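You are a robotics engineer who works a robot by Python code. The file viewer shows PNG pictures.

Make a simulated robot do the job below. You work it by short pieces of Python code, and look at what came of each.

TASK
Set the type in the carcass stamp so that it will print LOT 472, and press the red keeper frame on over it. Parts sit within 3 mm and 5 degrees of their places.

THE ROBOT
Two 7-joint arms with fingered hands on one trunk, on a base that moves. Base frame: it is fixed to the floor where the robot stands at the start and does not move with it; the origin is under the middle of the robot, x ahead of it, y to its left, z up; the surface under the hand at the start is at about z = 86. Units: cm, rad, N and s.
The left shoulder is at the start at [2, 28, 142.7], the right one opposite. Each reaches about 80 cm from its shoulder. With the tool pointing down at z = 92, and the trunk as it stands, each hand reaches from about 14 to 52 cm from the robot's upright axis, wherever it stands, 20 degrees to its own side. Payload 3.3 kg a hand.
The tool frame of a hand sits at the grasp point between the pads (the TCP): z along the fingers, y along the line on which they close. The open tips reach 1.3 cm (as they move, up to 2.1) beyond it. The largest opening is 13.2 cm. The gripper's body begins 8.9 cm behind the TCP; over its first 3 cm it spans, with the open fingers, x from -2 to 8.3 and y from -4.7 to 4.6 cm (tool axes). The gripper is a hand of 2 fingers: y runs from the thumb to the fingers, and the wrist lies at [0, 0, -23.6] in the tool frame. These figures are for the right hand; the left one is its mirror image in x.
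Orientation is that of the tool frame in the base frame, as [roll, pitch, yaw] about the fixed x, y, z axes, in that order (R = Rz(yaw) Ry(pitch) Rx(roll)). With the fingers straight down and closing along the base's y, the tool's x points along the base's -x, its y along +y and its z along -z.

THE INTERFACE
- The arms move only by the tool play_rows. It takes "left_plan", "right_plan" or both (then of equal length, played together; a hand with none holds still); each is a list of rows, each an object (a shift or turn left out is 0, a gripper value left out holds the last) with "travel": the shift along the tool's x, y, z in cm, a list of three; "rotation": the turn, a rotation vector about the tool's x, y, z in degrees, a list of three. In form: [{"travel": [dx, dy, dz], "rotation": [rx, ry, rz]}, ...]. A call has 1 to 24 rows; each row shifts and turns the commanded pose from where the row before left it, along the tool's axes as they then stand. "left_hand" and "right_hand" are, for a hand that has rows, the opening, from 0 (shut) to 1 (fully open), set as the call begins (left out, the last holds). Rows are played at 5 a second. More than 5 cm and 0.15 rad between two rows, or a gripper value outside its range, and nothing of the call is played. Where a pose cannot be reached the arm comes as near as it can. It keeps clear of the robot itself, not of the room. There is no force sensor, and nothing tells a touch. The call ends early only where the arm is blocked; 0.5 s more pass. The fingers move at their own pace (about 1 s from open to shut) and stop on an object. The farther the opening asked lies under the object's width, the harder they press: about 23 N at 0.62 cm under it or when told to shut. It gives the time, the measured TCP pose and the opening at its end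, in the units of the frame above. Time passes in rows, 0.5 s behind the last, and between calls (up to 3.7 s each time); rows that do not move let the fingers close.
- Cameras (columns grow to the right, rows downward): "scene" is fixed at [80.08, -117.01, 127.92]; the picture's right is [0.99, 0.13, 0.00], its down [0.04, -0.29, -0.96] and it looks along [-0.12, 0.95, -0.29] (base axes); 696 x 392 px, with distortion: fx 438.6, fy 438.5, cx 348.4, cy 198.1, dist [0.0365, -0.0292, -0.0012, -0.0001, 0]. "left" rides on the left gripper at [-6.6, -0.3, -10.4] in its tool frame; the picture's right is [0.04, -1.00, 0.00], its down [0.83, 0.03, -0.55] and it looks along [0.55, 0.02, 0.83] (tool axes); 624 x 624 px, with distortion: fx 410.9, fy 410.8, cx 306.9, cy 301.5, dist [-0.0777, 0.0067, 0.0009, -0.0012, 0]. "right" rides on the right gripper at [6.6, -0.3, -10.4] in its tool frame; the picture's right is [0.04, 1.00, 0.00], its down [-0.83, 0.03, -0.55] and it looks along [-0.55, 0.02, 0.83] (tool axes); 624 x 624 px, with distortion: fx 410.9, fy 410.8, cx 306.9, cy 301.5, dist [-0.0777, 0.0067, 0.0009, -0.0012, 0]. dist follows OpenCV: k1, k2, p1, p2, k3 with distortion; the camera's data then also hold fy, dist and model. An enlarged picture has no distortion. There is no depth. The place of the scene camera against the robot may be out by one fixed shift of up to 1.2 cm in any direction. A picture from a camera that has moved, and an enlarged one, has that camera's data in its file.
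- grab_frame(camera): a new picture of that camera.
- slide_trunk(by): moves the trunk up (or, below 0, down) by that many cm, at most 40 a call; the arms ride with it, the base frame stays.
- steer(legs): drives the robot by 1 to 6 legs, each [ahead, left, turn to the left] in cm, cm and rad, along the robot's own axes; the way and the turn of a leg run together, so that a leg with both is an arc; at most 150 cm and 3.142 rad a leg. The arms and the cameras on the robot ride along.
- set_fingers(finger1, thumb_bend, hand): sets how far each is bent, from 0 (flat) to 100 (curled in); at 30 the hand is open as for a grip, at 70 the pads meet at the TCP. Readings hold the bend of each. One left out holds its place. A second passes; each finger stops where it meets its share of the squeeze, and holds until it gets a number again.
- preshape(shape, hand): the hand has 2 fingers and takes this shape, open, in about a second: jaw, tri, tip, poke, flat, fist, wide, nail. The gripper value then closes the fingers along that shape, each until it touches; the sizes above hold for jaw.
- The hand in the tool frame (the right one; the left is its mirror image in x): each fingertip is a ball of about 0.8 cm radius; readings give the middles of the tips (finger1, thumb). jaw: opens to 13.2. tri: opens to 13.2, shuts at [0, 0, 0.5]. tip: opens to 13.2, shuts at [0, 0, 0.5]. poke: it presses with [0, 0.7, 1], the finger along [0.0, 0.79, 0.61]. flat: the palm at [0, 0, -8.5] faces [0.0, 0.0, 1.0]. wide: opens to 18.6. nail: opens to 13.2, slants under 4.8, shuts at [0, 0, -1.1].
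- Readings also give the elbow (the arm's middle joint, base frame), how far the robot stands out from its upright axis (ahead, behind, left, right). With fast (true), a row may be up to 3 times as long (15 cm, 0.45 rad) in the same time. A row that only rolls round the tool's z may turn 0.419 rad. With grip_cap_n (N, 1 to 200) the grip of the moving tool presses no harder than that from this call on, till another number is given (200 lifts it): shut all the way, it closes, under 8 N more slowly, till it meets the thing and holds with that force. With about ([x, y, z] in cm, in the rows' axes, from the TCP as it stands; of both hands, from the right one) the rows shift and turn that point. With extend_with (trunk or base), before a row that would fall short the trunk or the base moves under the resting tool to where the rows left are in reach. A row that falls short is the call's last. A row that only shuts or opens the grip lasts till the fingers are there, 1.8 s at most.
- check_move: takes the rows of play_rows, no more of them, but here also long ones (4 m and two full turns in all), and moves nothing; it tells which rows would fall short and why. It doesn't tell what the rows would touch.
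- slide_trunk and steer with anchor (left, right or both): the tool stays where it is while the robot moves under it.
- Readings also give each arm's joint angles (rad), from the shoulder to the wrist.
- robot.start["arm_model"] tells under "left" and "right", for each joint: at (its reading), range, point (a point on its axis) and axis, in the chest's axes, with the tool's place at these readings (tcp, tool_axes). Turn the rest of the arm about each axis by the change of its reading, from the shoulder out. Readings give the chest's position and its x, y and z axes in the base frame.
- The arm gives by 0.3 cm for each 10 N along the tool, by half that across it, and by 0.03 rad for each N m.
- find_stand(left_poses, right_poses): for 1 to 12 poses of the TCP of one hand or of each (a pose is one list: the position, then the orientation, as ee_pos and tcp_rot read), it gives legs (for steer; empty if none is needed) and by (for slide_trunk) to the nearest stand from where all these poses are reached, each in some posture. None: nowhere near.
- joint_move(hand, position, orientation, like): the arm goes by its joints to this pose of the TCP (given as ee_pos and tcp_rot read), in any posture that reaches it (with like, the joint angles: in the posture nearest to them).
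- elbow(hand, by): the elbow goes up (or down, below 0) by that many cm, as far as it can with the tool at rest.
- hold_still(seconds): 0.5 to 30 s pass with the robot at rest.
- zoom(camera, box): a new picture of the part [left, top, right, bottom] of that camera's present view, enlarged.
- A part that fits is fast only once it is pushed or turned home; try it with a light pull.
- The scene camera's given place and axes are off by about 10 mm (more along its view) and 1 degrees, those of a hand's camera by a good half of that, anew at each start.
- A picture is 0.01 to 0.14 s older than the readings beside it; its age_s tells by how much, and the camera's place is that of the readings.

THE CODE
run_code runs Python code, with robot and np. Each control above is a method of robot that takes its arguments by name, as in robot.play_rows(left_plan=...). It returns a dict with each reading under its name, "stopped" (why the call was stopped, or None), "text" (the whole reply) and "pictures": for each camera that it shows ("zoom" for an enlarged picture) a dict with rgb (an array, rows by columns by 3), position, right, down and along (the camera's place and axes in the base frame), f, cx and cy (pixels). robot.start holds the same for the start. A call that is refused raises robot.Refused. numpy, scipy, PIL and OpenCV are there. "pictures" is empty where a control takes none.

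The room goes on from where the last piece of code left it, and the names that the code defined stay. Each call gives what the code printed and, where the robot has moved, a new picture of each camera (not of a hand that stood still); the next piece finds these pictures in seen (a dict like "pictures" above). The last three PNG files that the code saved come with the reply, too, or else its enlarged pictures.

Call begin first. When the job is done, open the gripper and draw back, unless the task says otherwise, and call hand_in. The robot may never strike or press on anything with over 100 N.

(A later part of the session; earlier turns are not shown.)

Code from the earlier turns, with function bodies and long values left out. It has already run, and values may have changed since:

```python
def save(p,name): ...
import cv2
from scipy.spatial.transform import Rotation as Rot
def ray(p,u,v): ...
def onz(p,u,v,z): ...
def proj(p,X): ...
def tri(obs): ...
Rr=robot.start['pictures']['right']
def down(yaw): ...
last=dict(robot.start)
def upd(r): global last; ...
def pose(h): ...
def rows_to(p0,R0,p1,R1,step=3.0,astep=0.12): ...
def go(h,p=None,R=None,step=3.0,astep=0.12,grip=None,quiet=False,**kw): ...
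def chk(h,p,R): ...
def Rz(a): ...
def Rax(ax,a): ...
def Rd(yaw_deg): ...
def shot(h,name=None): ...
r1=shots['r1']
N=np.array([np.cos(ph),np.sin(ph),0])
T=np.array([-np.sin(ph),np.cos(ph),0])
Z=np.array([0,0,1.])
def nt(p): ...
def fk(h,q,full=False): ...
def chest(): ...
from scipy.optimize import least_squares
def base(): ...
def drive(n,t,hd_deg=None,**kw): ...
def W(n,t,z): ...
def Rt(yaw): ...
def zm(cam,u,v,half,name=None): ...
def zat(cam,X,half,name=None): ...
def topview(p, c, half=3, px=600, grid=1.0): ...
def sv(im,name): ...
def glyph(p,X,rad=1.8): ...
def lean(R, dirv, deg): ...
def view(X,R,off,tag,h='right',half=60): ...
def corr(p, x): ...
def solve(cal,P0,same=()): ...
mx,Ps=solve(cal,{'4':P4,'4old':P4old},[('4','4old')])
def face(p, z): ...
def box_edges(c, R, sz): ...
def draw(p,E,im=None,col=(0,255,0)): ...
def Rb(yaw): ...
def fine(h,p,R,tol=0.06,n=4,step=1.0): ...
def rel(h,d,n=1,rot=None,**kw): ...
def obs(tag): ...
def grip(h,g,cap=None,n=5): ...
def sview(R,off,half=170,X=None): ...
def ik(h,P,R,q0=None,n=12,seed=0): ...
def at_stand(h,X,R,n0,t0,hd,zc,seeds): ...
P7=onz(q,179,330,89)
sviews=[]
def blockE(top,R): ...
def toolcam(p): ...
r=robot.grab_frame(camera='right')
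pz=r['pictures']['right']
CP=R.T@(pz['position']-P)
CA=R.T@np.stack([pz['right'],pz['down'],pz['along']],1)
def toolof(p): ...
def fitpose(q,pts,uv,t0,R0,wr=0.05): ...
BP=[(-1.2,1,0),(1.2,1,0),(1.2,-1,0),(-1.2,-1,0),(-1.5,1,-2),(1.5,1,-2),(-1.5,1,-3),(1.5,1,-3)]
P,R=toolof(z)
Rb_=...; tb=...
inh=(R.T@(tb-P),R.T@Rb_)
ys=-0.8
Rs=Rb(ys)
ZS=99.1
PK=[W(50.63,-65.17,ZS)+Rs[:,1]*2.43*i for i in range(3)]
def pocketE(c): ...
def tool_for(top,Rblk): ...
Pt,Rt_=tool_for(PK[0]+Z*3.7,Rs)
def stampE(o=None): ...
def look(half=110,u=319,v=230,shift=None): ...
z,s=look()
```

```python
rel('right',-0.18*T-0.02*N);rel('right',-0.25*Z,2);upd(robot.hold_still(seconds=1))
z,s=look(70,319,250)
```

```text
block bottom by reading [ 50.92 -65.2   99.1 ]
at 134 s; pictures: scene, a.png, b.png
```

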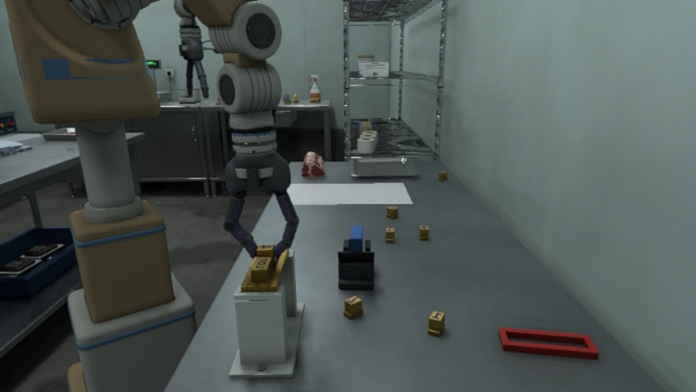

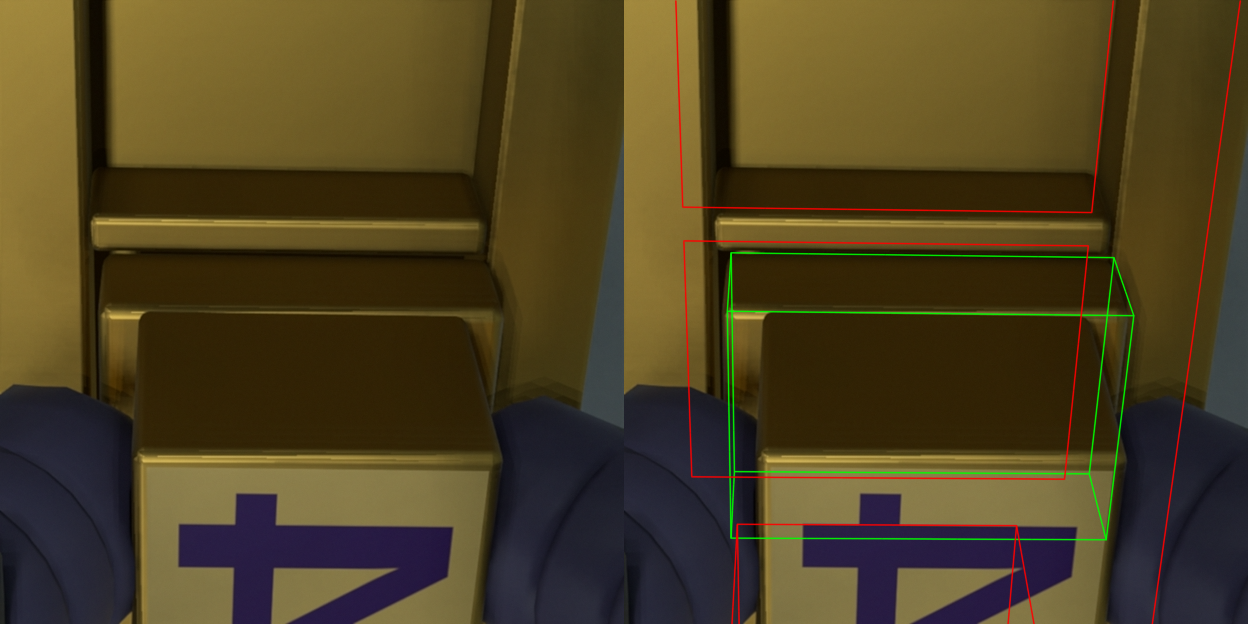

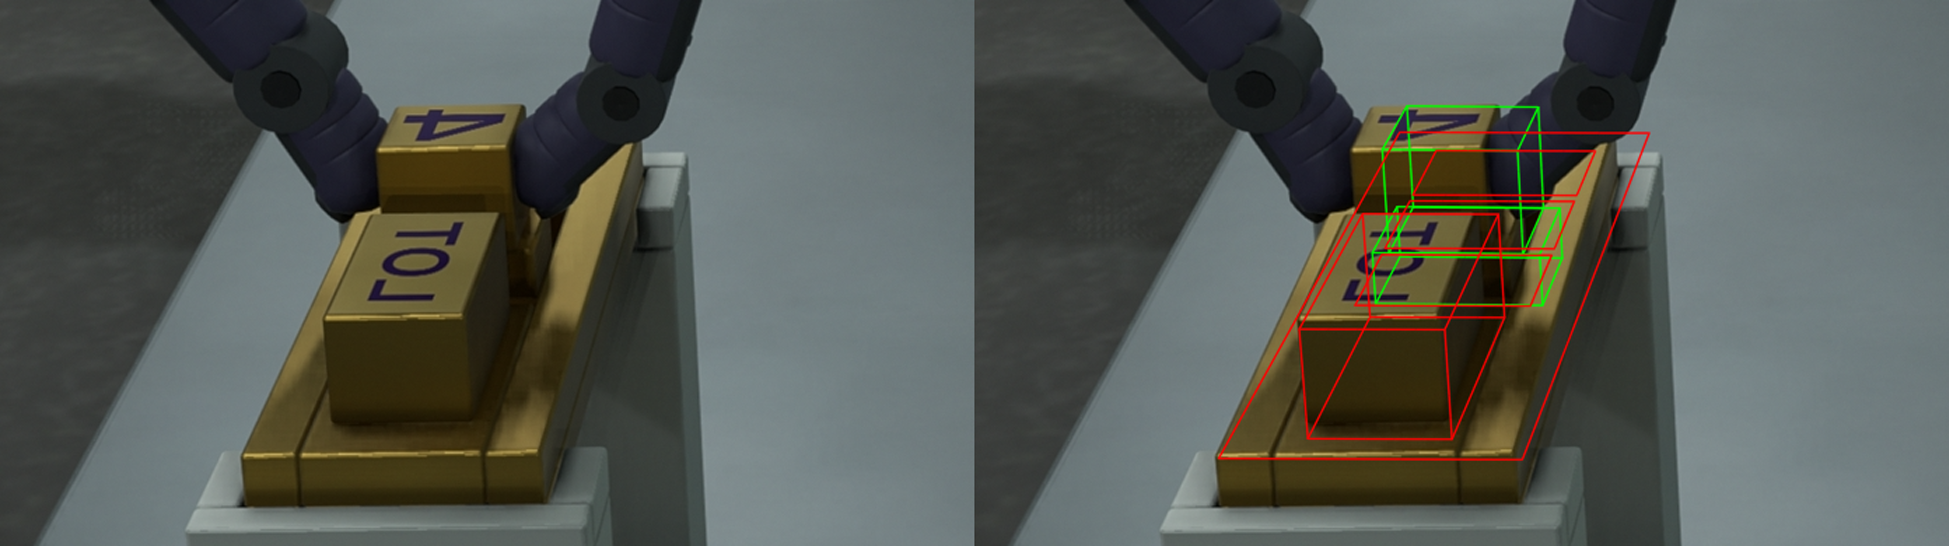

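```python
rel('right',-0.05*T-0.06*N);upd(robot.hold_still(seconds=0.5))
z0=zm('right',319,250,70)
rel('right',-0.4*Z,3);upd(robot.hold_still(seconds=0.5))
z,s=look(70,319,250)
sv(np.hstack([z0['rgb'],z['rgb']]),'a.png')
```

```text
block bottom by reading [ 50.71 -65.36  98.7 ]
at 137 s; pictures: scene, right, b.png, a.png
```

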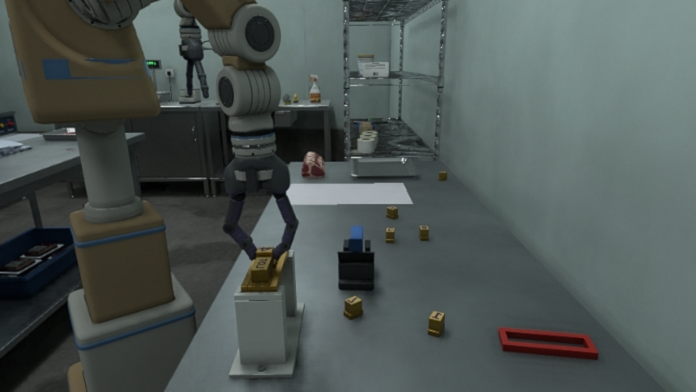

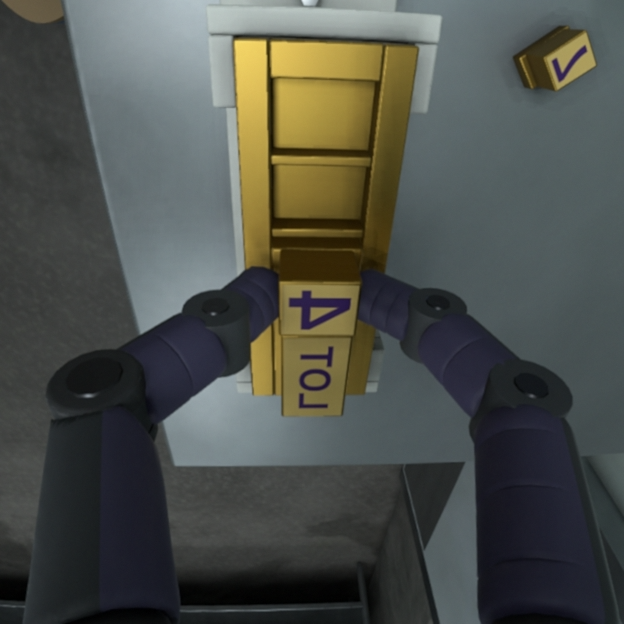

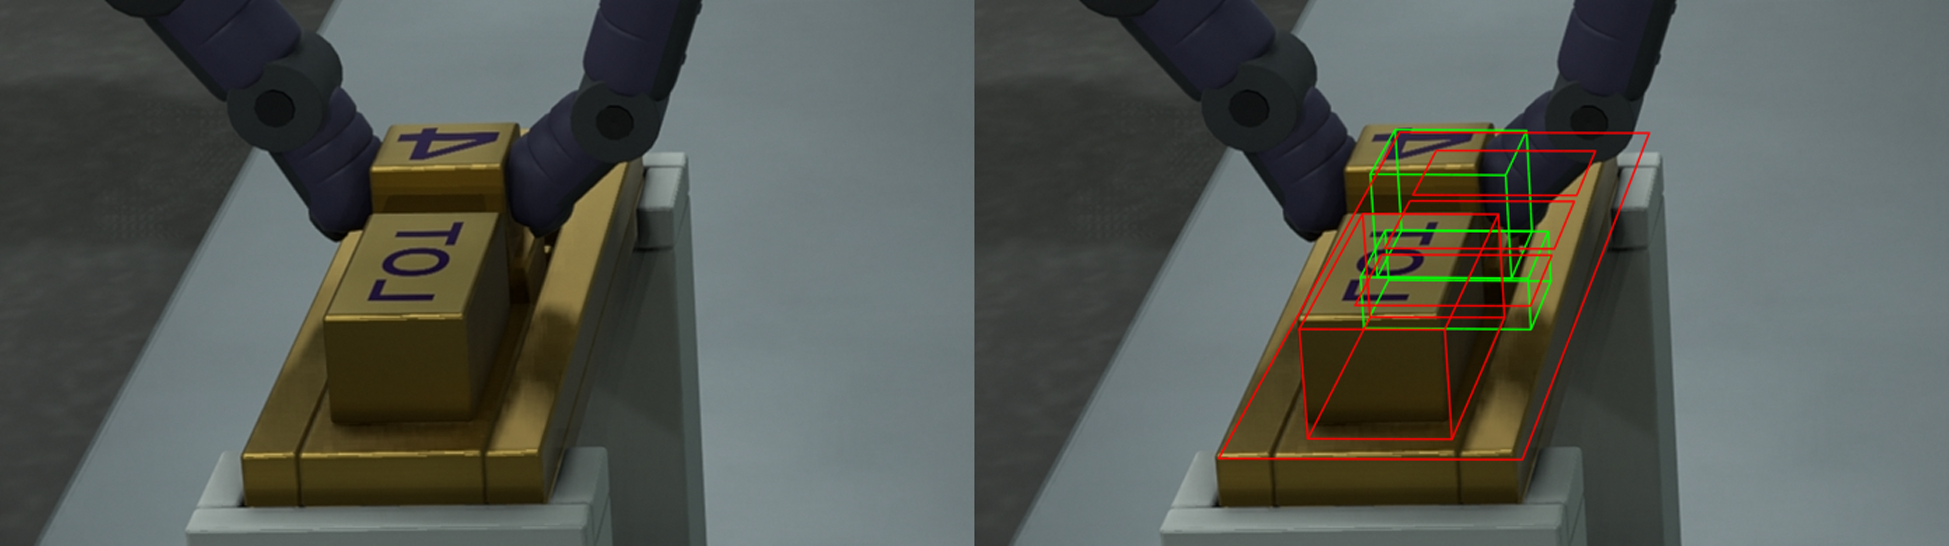

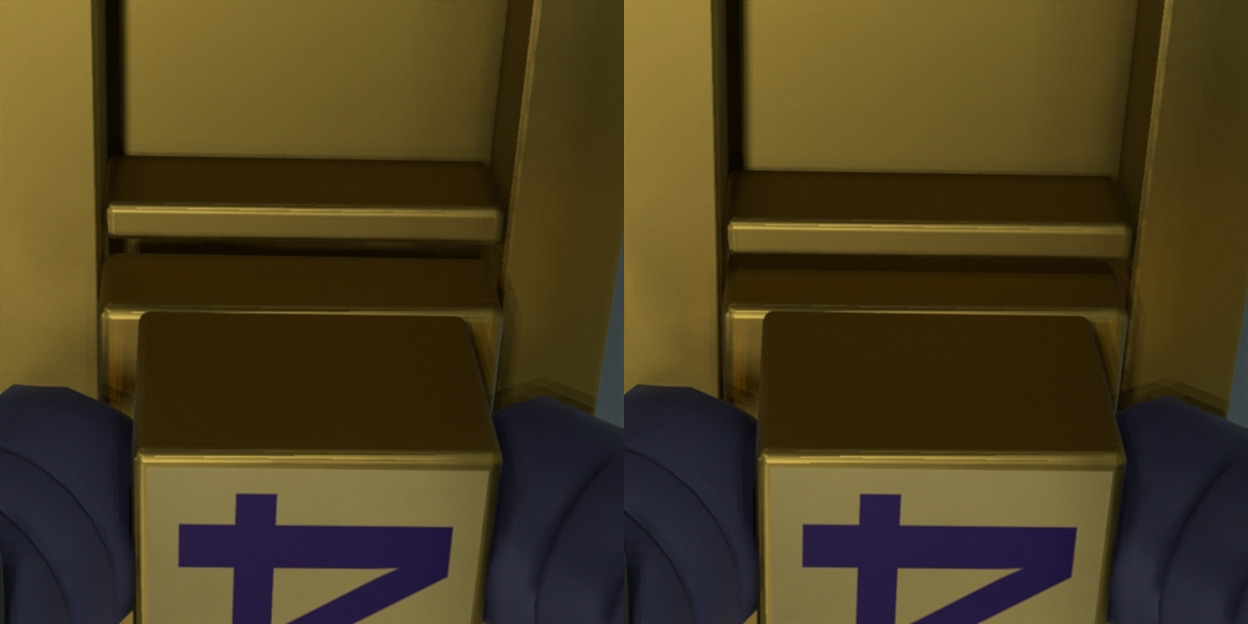

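```python
rel('right',-0.4*Z+0.03*N,3);upd(robot.hold_still(seconds=0.5))
z0=zm('right',319,250,70)
rel('right',-0.35*Z,3);upd(robot.hold_still(seconds=0.5))
z,s=look(70,319,250)
sv(np.hstack([z0['rgb'],z['rgb']]),'a.png')
```

```text
block bottom by reading [ 50.73 -65.35  98.15]
at 140 s; pictures: scene, right, b.png, a.png
```

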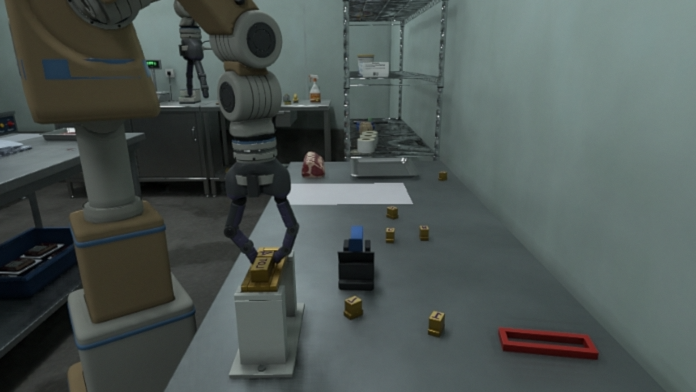

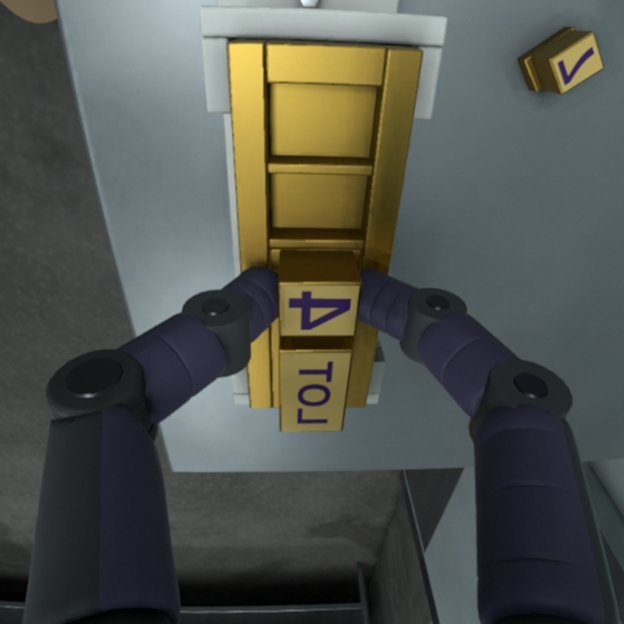

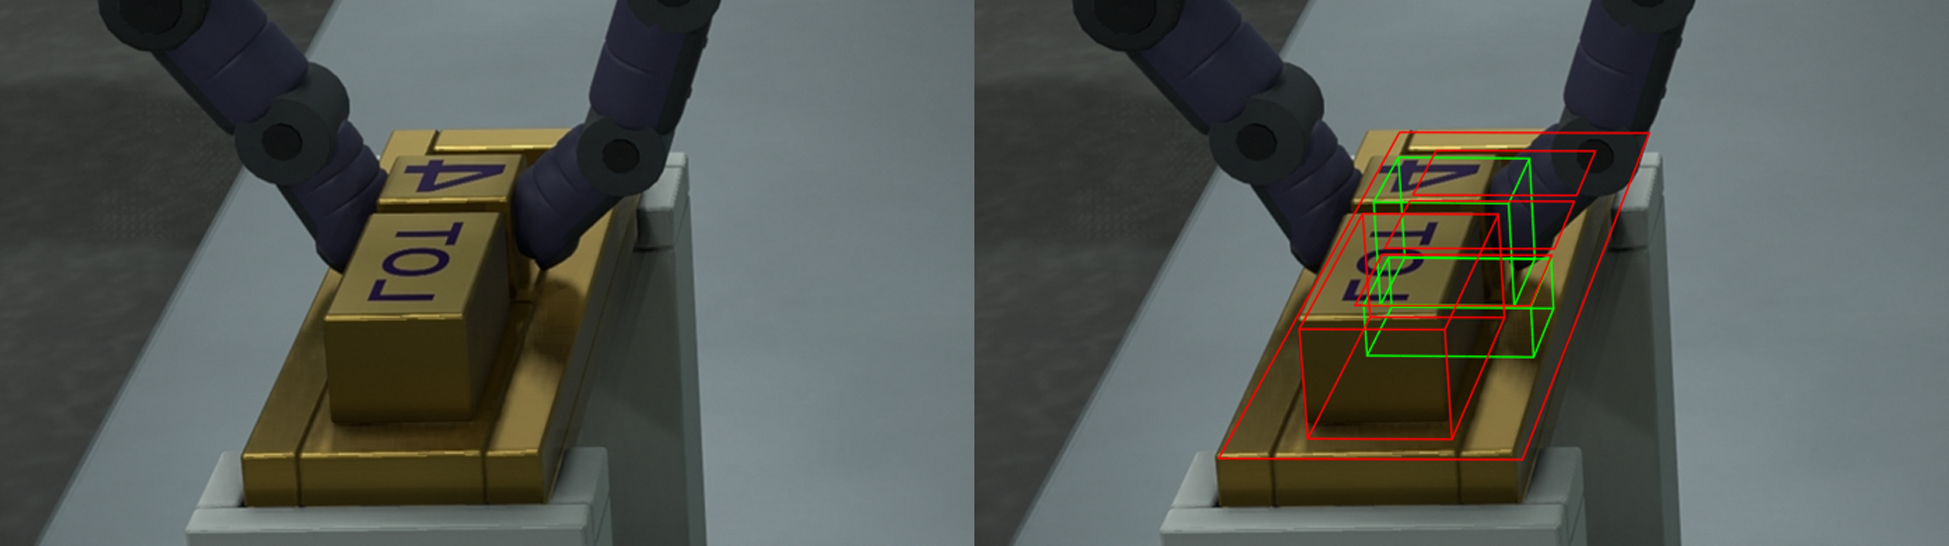

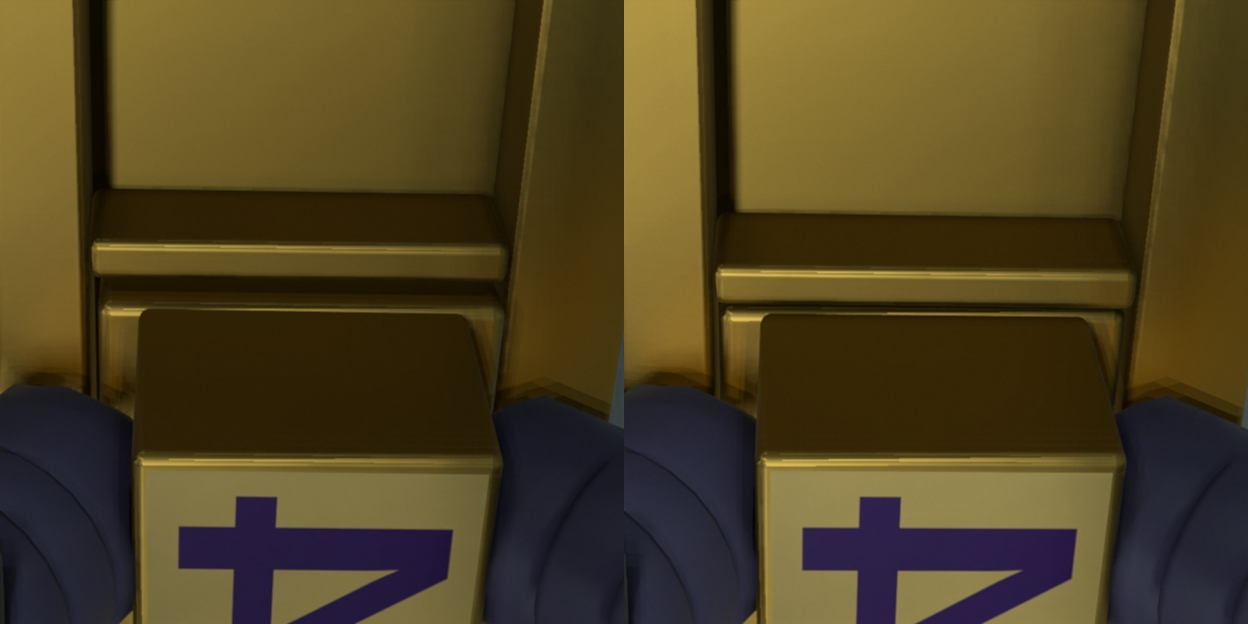

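```python
rel('right',-0.1*Z,1);upd(robot.hold_still(seconds=0.5))
zseat=zm('right',319,250,70)
grip('right',0.33,n=5)
rel('right',6*Z,6);upd(robot.hold_still(seconds=0.5))
z=zat('right',PK[0],150);save(z,'a.png')
s=robot.zoom(camera='scene',box=[212,232,328,297])['pictures']['zoom'];save(s,'b.png')
c=glyph(z,PK[0]+2*Z,1.3);print(nt(onz(corr(z,mx),*c,101.1)))
p=robot.grab_frame(camera='right')['pictures']['right'];z7=zat('right',P7,55);c=glyph(z7,P7);P7=onz(corr(z7,mx),*c,89.04);print(nt(P7));sv(topview(corr(z7,mx),P7,2.5,grid=.5),'c.png')
```

```text
gap 4.48 [[0.06, 3.04, 0.55], [-0.04, -3.15, 0.4]]
[ 50.65 -65.09 101.1 ]
[ 63.73 -59.14  89.04]
at 145 s; pictures: scene, right, a.png, b.png, c.png
```

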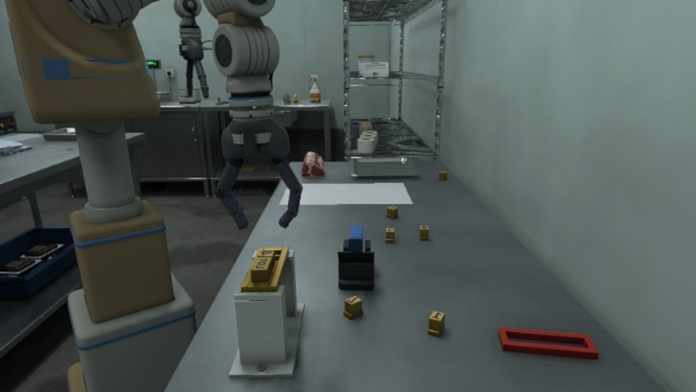

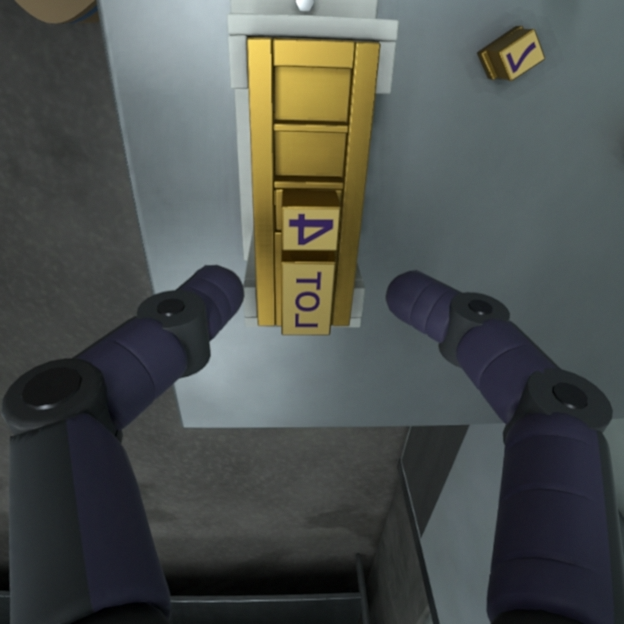

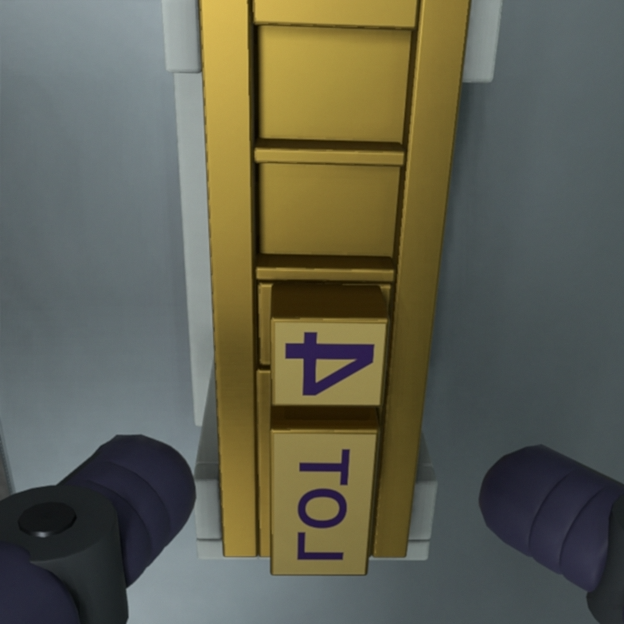

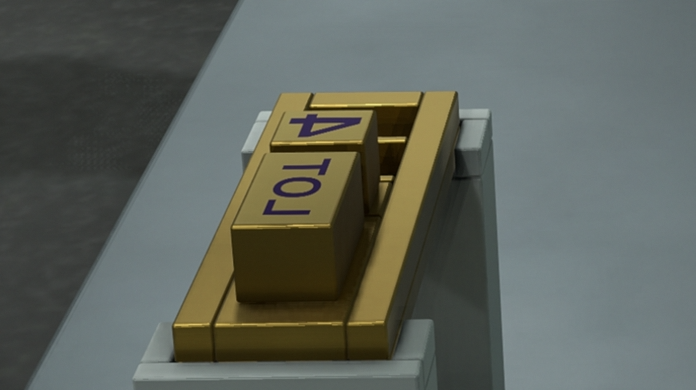

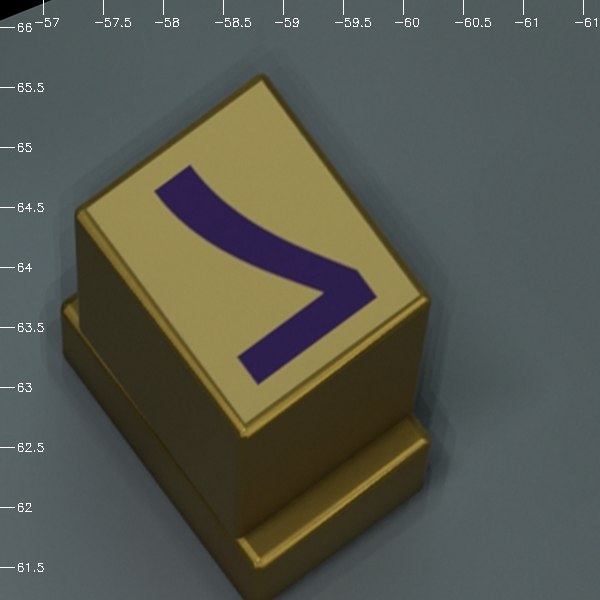

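```python
for a_,b_ in [((204,378),(256,613)),((240,348),(290,565)),((236,372),(281,588)),((236,303),(283,505))]:
    X,e=tri([(corr(Rr,mx),*a_),(corr(r1,mx),*b_)]);print(nt(X),e)
B7=W(64.15,-58.75,89.04);y7=216.1
def turn_path(h,p1,yaw0,yaw1,nseg=4):
    p0=pose(h)[0]
    for i in range(1,nseg+1):
        R=Rt(yaw0+(yaw1-yaw0)*i/nseg);p=p0+(p1-p0)*i/nseg;t=chk(h,p,R)
        if not t.startswith('every'): print(t);return False
        go(h,p,R,quiet=True,astep=0.14)
    print(nt(pose(h)[0]),np.round(last[h+'_joint angles'],2));return True
go('right',W(60,-62,110))
turn_path('right',B7+Z*19,-90,y7-90,3)
```

```text
[ 64.79 -54.05  97.56] [0.04, 0.04]
[ 64.74 -50.05  92.25] [0.03, 0.03]
[ 67.85 -51.35  93.68] [0.29, 0.29]
[ 61.39 -50.73  85.94] [0.01, 0.01]
right at [ 67.76 -53.37 110.15] err [0.09 0.15 0.15] ang 0.54 gap 4.48
[ 64.21 -58.58 108.04] [-0.52  2.1  -0.25  1.66 -0.7   0.38 -1.24]
at 153 s; pictures: scene, right
```

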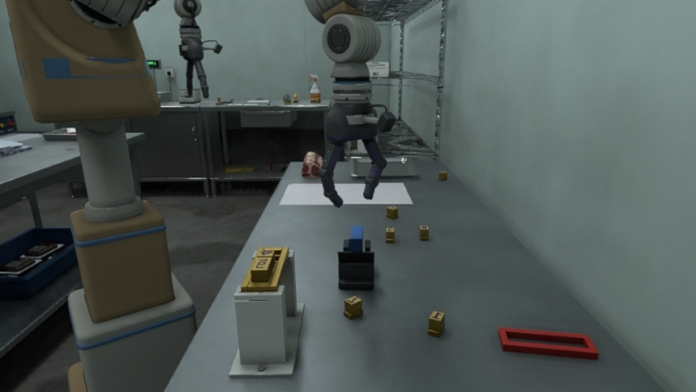

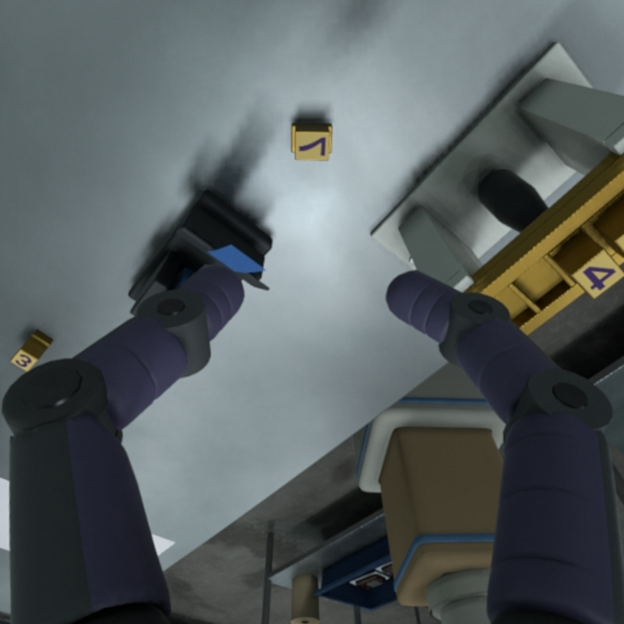

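```python
za=zm('right',280,210,110)
Rg=Rt(y7-90);X_=Rg[:,0]
go('right',B7+Z*13+X_*6,Rg);upd(robot.hold_still(seconds=0.5))
zb=zm('right',260,330,150)
sv(np.hstack([draw(corr(za,mx),blockE(B7,Rb(y7))),draw(corr(zb,mx),blockE(B7,Rb(y7)))]),'a.png')
```

```text
right at [ 75.28 -54.27 102.16] err [-0.22 -0.18  0.12] ang 0.47 gap 4.48
at 155 s; pictures: scene, right, a.png
```

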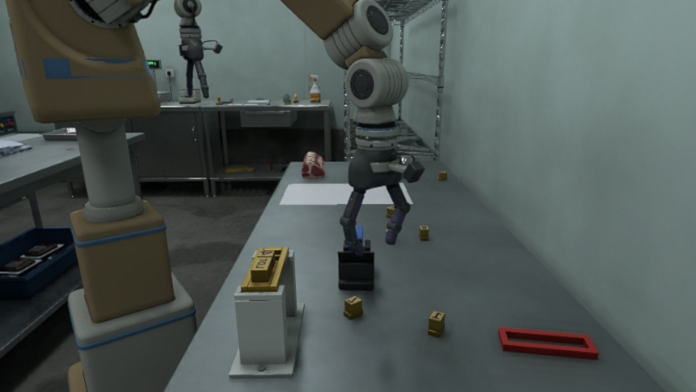

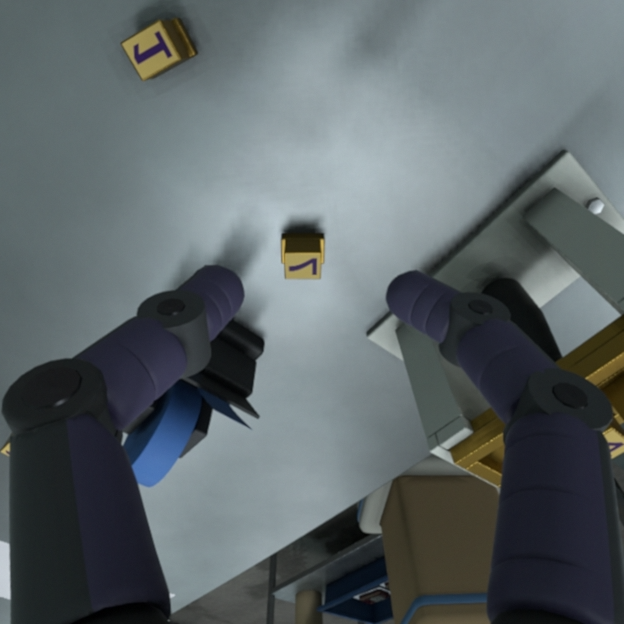

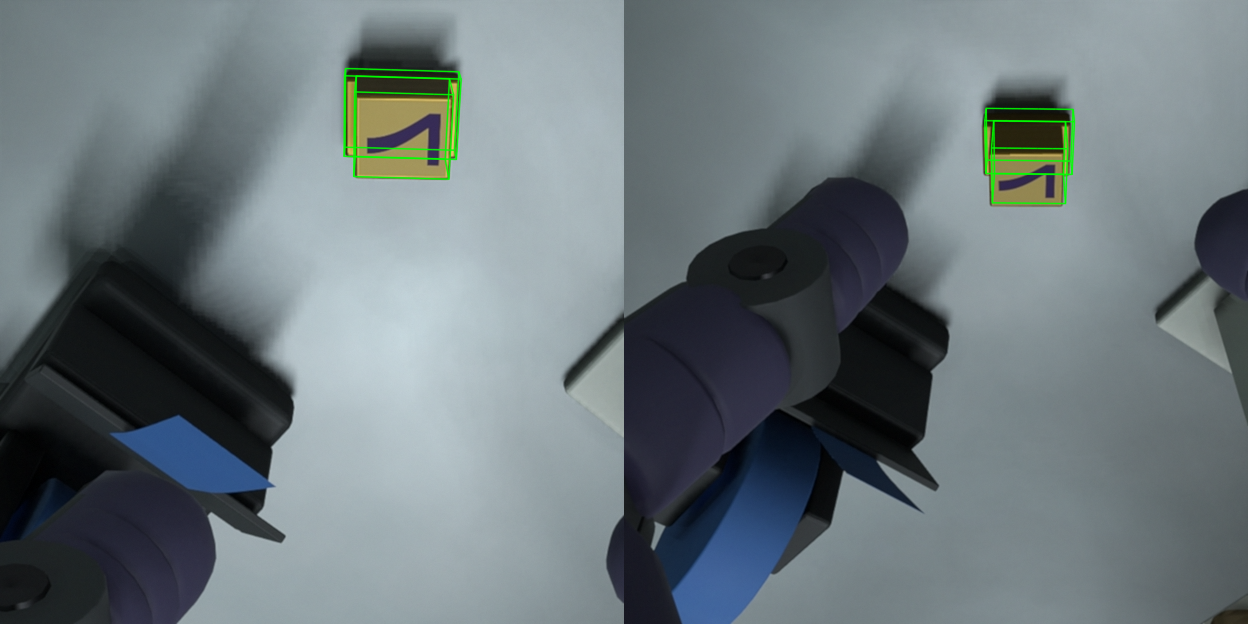

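```python
qa,qb=corr(za,mx),corr(zb,mx)
X1,e=tri([(qa,275,486),(qb,299,513)]);print(nt(X1),e,Rg.T@(X1-B7))
X2=onz(qa,179,416,X1[2]);print(nt(X2),Rg.T@(X2-B7))
X3,e=tri([(qa,284,540),(qb,314,489)]);print(nt(X3),e,Rg.T@(X3-B7))
X4=onz(qa,30,372,X3[2]);print(nt(X4),Rg.T@(X4-B7))
```

```text
[ 63.57 -53.57  98.68] [0.07, 0.07] [-4.53 -2.58 -9.64]
[ 65.83 -53.75  98.68] [-3.05 -4.3  -9.64]
[ 61.5  -50.44  94.75] [0.05, 0.05] [-8.27 -2.76 -5.71]
[ 68.49 -50.66  94.75] [-3.98 -8.28 -5.71]
at 155 s; pictures: none, as the robot has not moved
```

```python
go('right',B7+Z*4+X_*1.5,Rg,step=2)
go('right',B7+Z*3,Rg,step=1);upd(robot.hold_still(seconds=1))
def face_fit(q,top,Rb0):
    # centre and heading of the bright face, from its rectified outline
    im=topview(q,top,2.2,px=440,grid=None).astype(float)
    g=im[...,0]+im[...,1];pur=(im[...,2]>im[...,1]+10)
    yy,xx=np.mgrid[:440,:440];core=((xx-220)**2+(yy-220)**2<70**2)&~pur
    ref=np.median(im[core],0)
    m=((np.abs(im[...,2]-ref[2])<0.22*ref[2])&(np.abs(im[...,0]-ref[0])<0.25*ref[0])).astype(np.uint8)
    m=cv2.morphologyEx(m,cv2.MORPH_OPEN,np.ones((7,7)))
    n,lab,st,ce=cv2.connectedComponentsWithStats(m)
    i=max(range(1,n),key=lambda i:np.sum(lab[core]==i))
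    (cx,cy),(w,h),a=cv2.minAreaRect(np.argwhere(lab==i)[:,::-1].astype(np.float32))
    c=top+(220-cy)/100*N+(220-cx)/100*T
    y0=np.degrees(np.arctan2(Rb0[:,0]@T,Rb0[:,0]@N));ya=-a;ya=y0+((ya-y0+45)%90-45)
    print('face',nt(c),'size',round(w/100,2),round(h/100,2),'yaw',round(ya,1));return c,ya
z=zat('right',B7,70);q=corr(z,mx);c,ya=face_fit(q,B7,Rb(y7));sv(draw(q,blockE(c,Rb(ya))),'a.png')
P,R=toolof(z);print('block in tool',R.T@(c-P), 'yaw diff',np.degrees(Rot.from_matrix(Rt(ya-90)@R.T).as_rotvec()))
```

```text
right at [ 73.87 -52.45  97.38] err [ 1.48 -1.62  4.34] ang 0.24 gap 4.48
right at [ 73.75 -52.23  97.32] err [ 2.39 -2.48  5.28] ang 0.15 gap 4.48
face [ 64.16 -58.69  89.04] size 2.26 1.83 yaw -143.3
block in tool [-3.6  -0.14  8.35] yaw diff [ 0.07 -0.1   0.46]
at 157 s; pictures: scene, right, a.png
```

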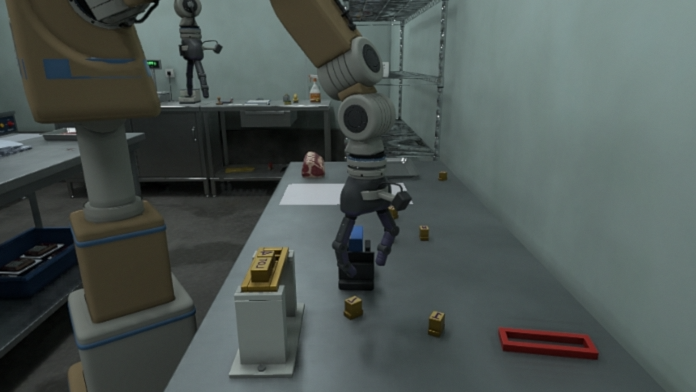

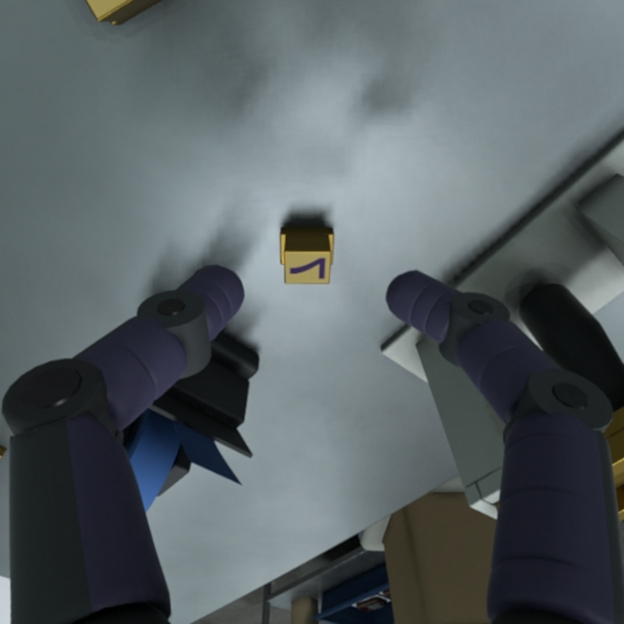

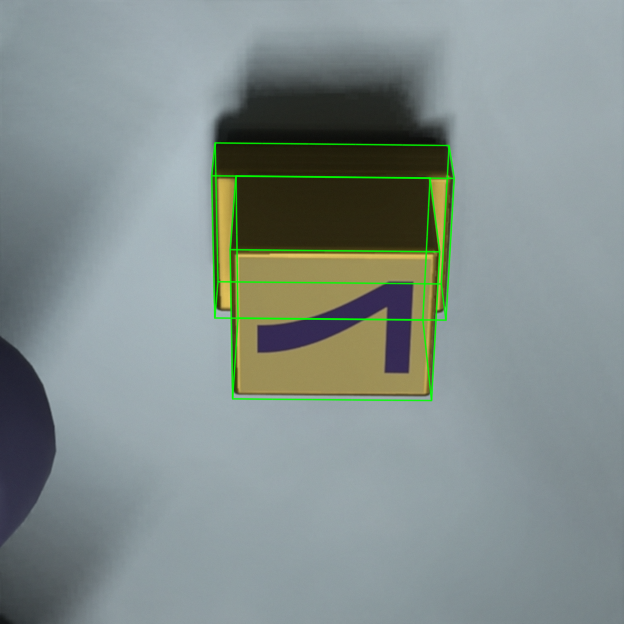

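```python
print(last['text']);print(chk('right',B7+Z*3,Rg))
c_,C_=chest()
for dz in (0,-8,-14):
  for X in (B7-0.4*Z,B7+8*Z):
    print(dz,[(round(m,2),q) for m,q in ik('right',C_.T@(X-c_-dz*Z),C_.T@Rg,last['right_joint angles'],n=4)])
```

```text
t: 157.3
left_ee_pos: [17.62, 12.01, 120.04]
left_tcp_rot: [-3.141, 0.003, -2.396]
left_finger_gap: 13.19
left_shape: jaw
left_bend: [30.0, 30.0]
left_fingertips: [[-0.05, 7.4, 0.49], [-0.05, -7.49, 0.51]]
left_joint angles: [2.018, 0.616, -1.658, 2.276, -1.461, 0.382, -1.477]
left_elbow: [0.03, 23.89, 151.47]
right_ee_pos: [73.71, -52.26, 97.34]
right_tcp_rot: [3.14, 0.002, -0.808]
right_finger_gap: 4.48
right_shape: jaw
right_bend: [57.0, 56.0]
right_fingertips: [[0.06, 3.04, 0.55], [-0.04, -3.15, 0.4]]
right_joint angles: [-1.154, 2.073, -0.044, 1.337, -0.349, 0.417, -1.204]
right_elbow: [58.81, -53.14, 143.77]
trunk travel left (down, up): [-68.5, 7.6]
robot x, y, heading: [10.4, -24.61, 0.747]
stands out: [38.8, 30.4, 48.4, 72.4]
chest position: [11.24, -24.37, 140.48]
chest axes: [[0.7351, 0.6779, -0.0039], [-0.6779, 0.7351, 0.0015], [0.0039, 0.0015, 1.0]]
right hand would fall short: row 1, 2 (row 1: joint 1 at its end (1 is at the shoulder); short by 3.0 cm and 0.0 rad; another posture of the arm reaches the last pose; with extend_with the robot looks for a place from which the rows are in reach)
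right fingertips at the last pose, as now bent (base frame): [[69.2, -51.8, 91.6], [73.6, -47.6, 91.7]]
0 [(np.float64(0.65), array([ 0.98,  1.17, -1.76,  1.06, -0.82,  0.13, -1.62])), (np.float64(0.46), array([ 0.34,  0.31,  0.74,  1.1 ,  0.68, -1.55,  1.65]))]
0 [(np.float64(0.12), array([ 0.26,  0.33,  0.81,  1.47,  0.1 , -1.89,  2.17])), (np.float64(0.01), array([-1.14,  2.1 , -0.01,  1.46, -0.37,  0.31, -1.14]))]
-8 [(np.float64(0.13), array([ 0.25,  0.33,  0.81,  1.46,  0.11, -1.87,  2.16])), (np.float64(0.0), array([-1.15,  2.11, -0.04,  1.46, -0.33,  0.31, -1.12]))]
-8 [(np.float64(0.47), array([-0.68,  1.99, -0.05,  1.58, -0.79,  0.31, -1.31]))]
-14 [(np.float64(0.34), array([-0.81,  1.99, -0.02,  1.55, -0.7 ,  0.3 , -1.29]))]
-14 [(np.float64(0.5), array([-0.42,  2.06, -0.19,  1.64, -0.88,  0.4 , -1.31]))]
at 157 s; pictures: scene
```

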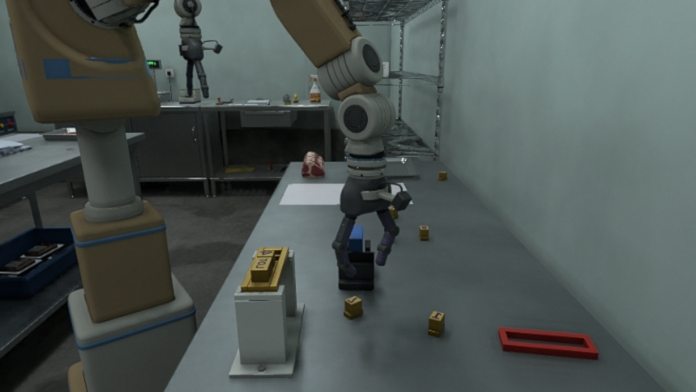

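```python
go('right',B7+Z*14+X_*4,Rg)
upd(robot.slide_trunk(by=-14,anchor='right'));print(nt(pose('right')[0]),last['right_joint angles'])
B7=c;y7=ya%360;Rg=Rt(y7-90)
t=chk('right',B7-Z*0.4,Rg);print(t)
if t.startswith('every'):
    go('right',B7+Z*4+X_*1.5,Rg,step=2)
    go('right',B7+Z*3,Rg,step=1);upd(robot.hold_still(seconds=1))
    z=zat('right',B7,70);q=corr(z,mx);c,ya=face_fit(q,B7,Rb(y7));sv(draw(q,blockE(c,Rb(ya))),'a.png')
    P,R=toolof(z);print('block in tool',R.T@(c-P), 'yaw diff',np.degrees(Rot.from_matrix(Rt(ya-90)@R.T).as_rotvec()),last['right_joint angles'])
```

```text
right at [ 73.98 -52.71 103.12] err [-0.14 -0.07  0.08] ang 0.15 gap 4.48
[ 66.4  -62.02 103.16] [-0.337, 2.276, -0.445, 1.534, -0.7, 0.682, -1.337]
every row is in reach
right fingertips at the last pose, as now bent (base frame): [[69.3, -51.7, 88.1], [73.7, -47.5, 88.2]]
right at [ 72.36 -50.64  92.82] err [-0.04  0.14 -0.22] ang 0.40 gap 4.48
right at [ 71.34 -49.79  92.04] err [-0.02 -0.1   0.  ] ang 0.27 gap 4.48
face [ 63.96 -58.78  89.04] size 2.25 1.85 yaw -143.8
block in tool [-0.32  0.06  3.22] yaw diff [-0.    0.31 -0.47] [-0.583, 2.114, -0.283, 1.656, -0.597, 0.367, -1.218]
at 165 s; pictures: scene, right, left, a.png
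```

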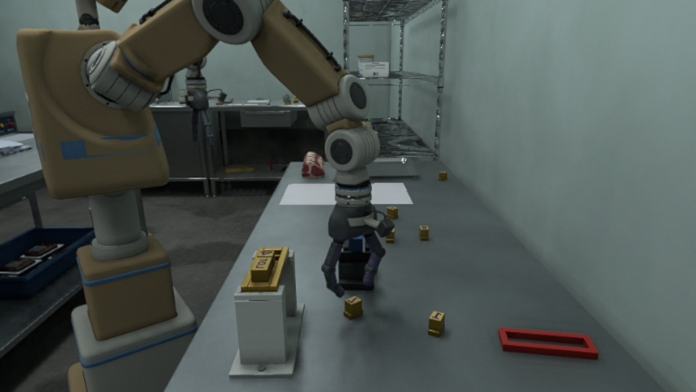

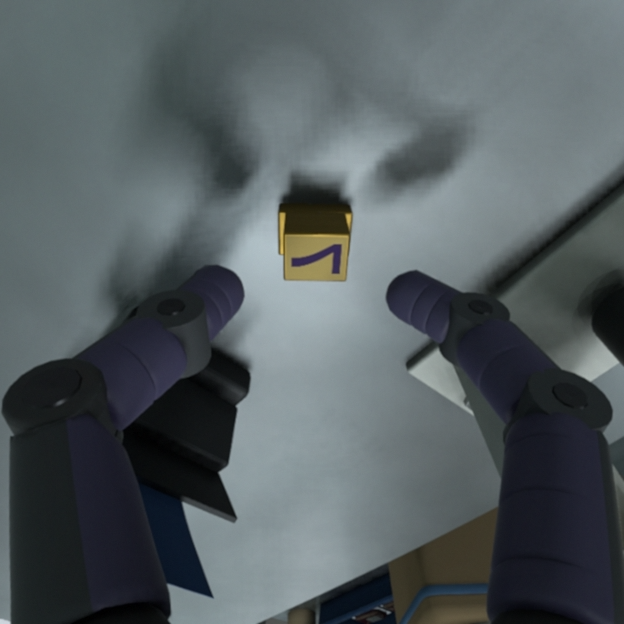

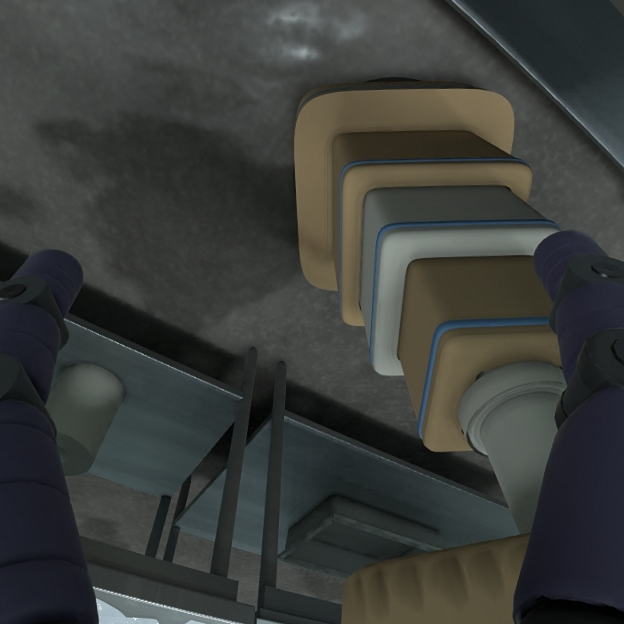

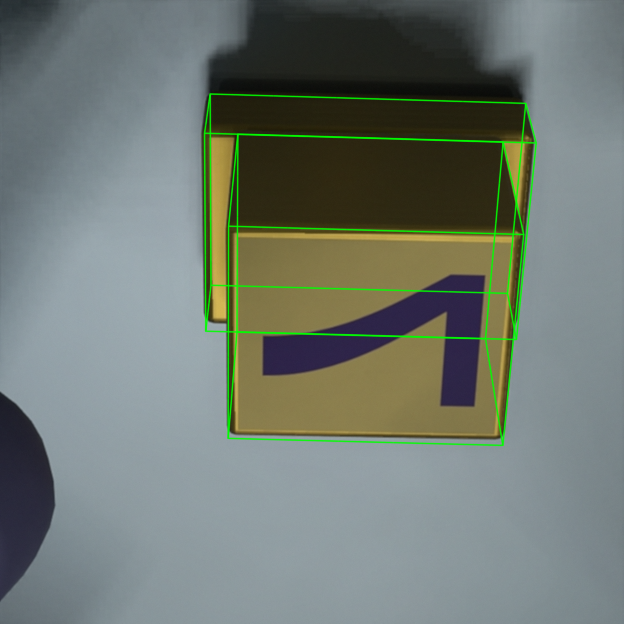

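```python
rel('right',R@np.array([-0.2,0.04,0]),1);rel('right',-3.5*Z,5);upd(robot.hold_still(seconds=0.5))
z0=zm('right',319,287,60)
grip('right',0.0,cap=18,n=8)
rel('right',3*Z+0.5*X_,4);upd(robot.hold_still(seconds=0.5))
z=zm('right',319,287,60);P,R=toolof(z);sv(np.hstack([z0['rgb'],z['rgb'],draw(corr(z,mx),blockE(P+R@inh[0],R@inh[1]))]),'a.png')
```

```text
gap 2.08 [[0.03, 1.64, 0.38], [0.07, -1.75, 0.35]]
at 173 s; pictures: scene, right, a.png
```

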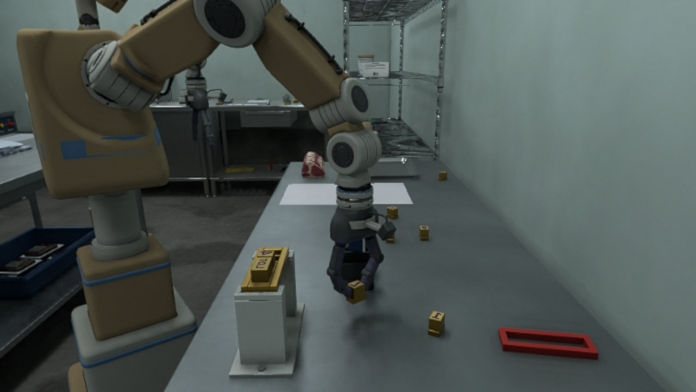

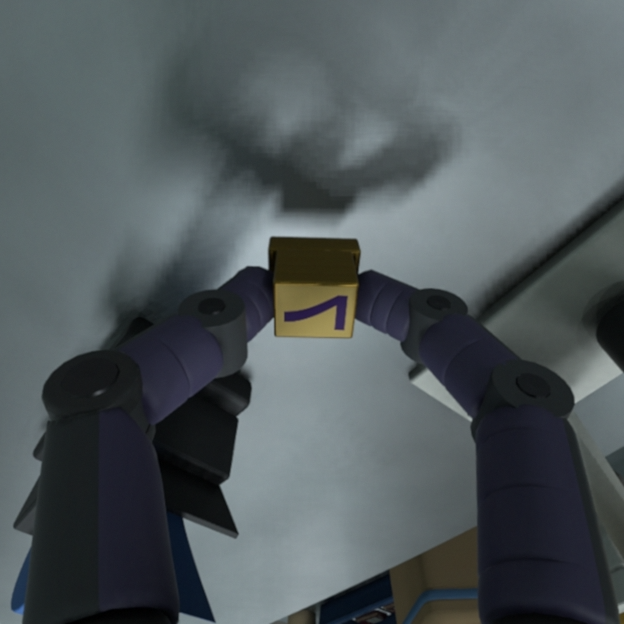

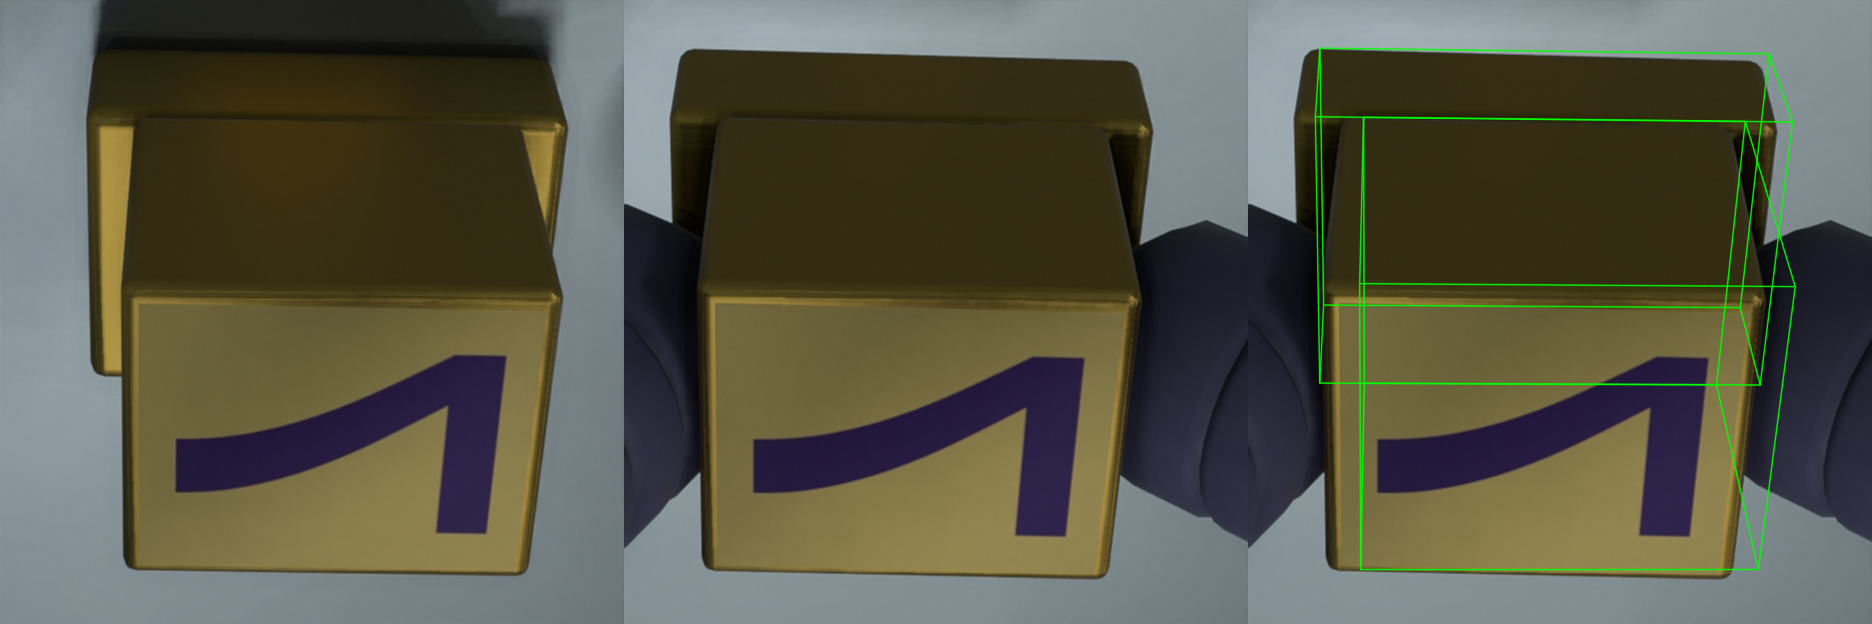

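```python
rel('right',5*Z+2*X_,3)
upd(robot.slide_trunk(by=13));print(nt(pose('right')[0]))
ok=turn_path('right',W(55,-62,110),y7-90,-90,3)
go('right',PK[1]+Z*7.5,Rt(-90+ys));upd(robot.hold_still(seconds=1))
z=zm('right',319,287,60);P,R=toolof(z);sv(np.hstack([z['rgb'],draw(corr(z,mx),blockE(P+R@inh[0],R@inh[1]))]),'a.png');print(last['right_joint angles'])
```

```text
[ 65.62 -60.69 109.64]
[ 54.85 -62.17 109.98] [ 0.47  1.99 -0.86  2.03 -1.1   0.19  2.42]
right at [ 58.51 -55.4  106.45] err [-0.01  0.09 -0.15] ang 0.32 gap 2.07
[0.527, 2.033, -1.114, 2.155, -0.913, 0.065, 2.445]
at 185 s; pictures: scene, right, left, a.png
```

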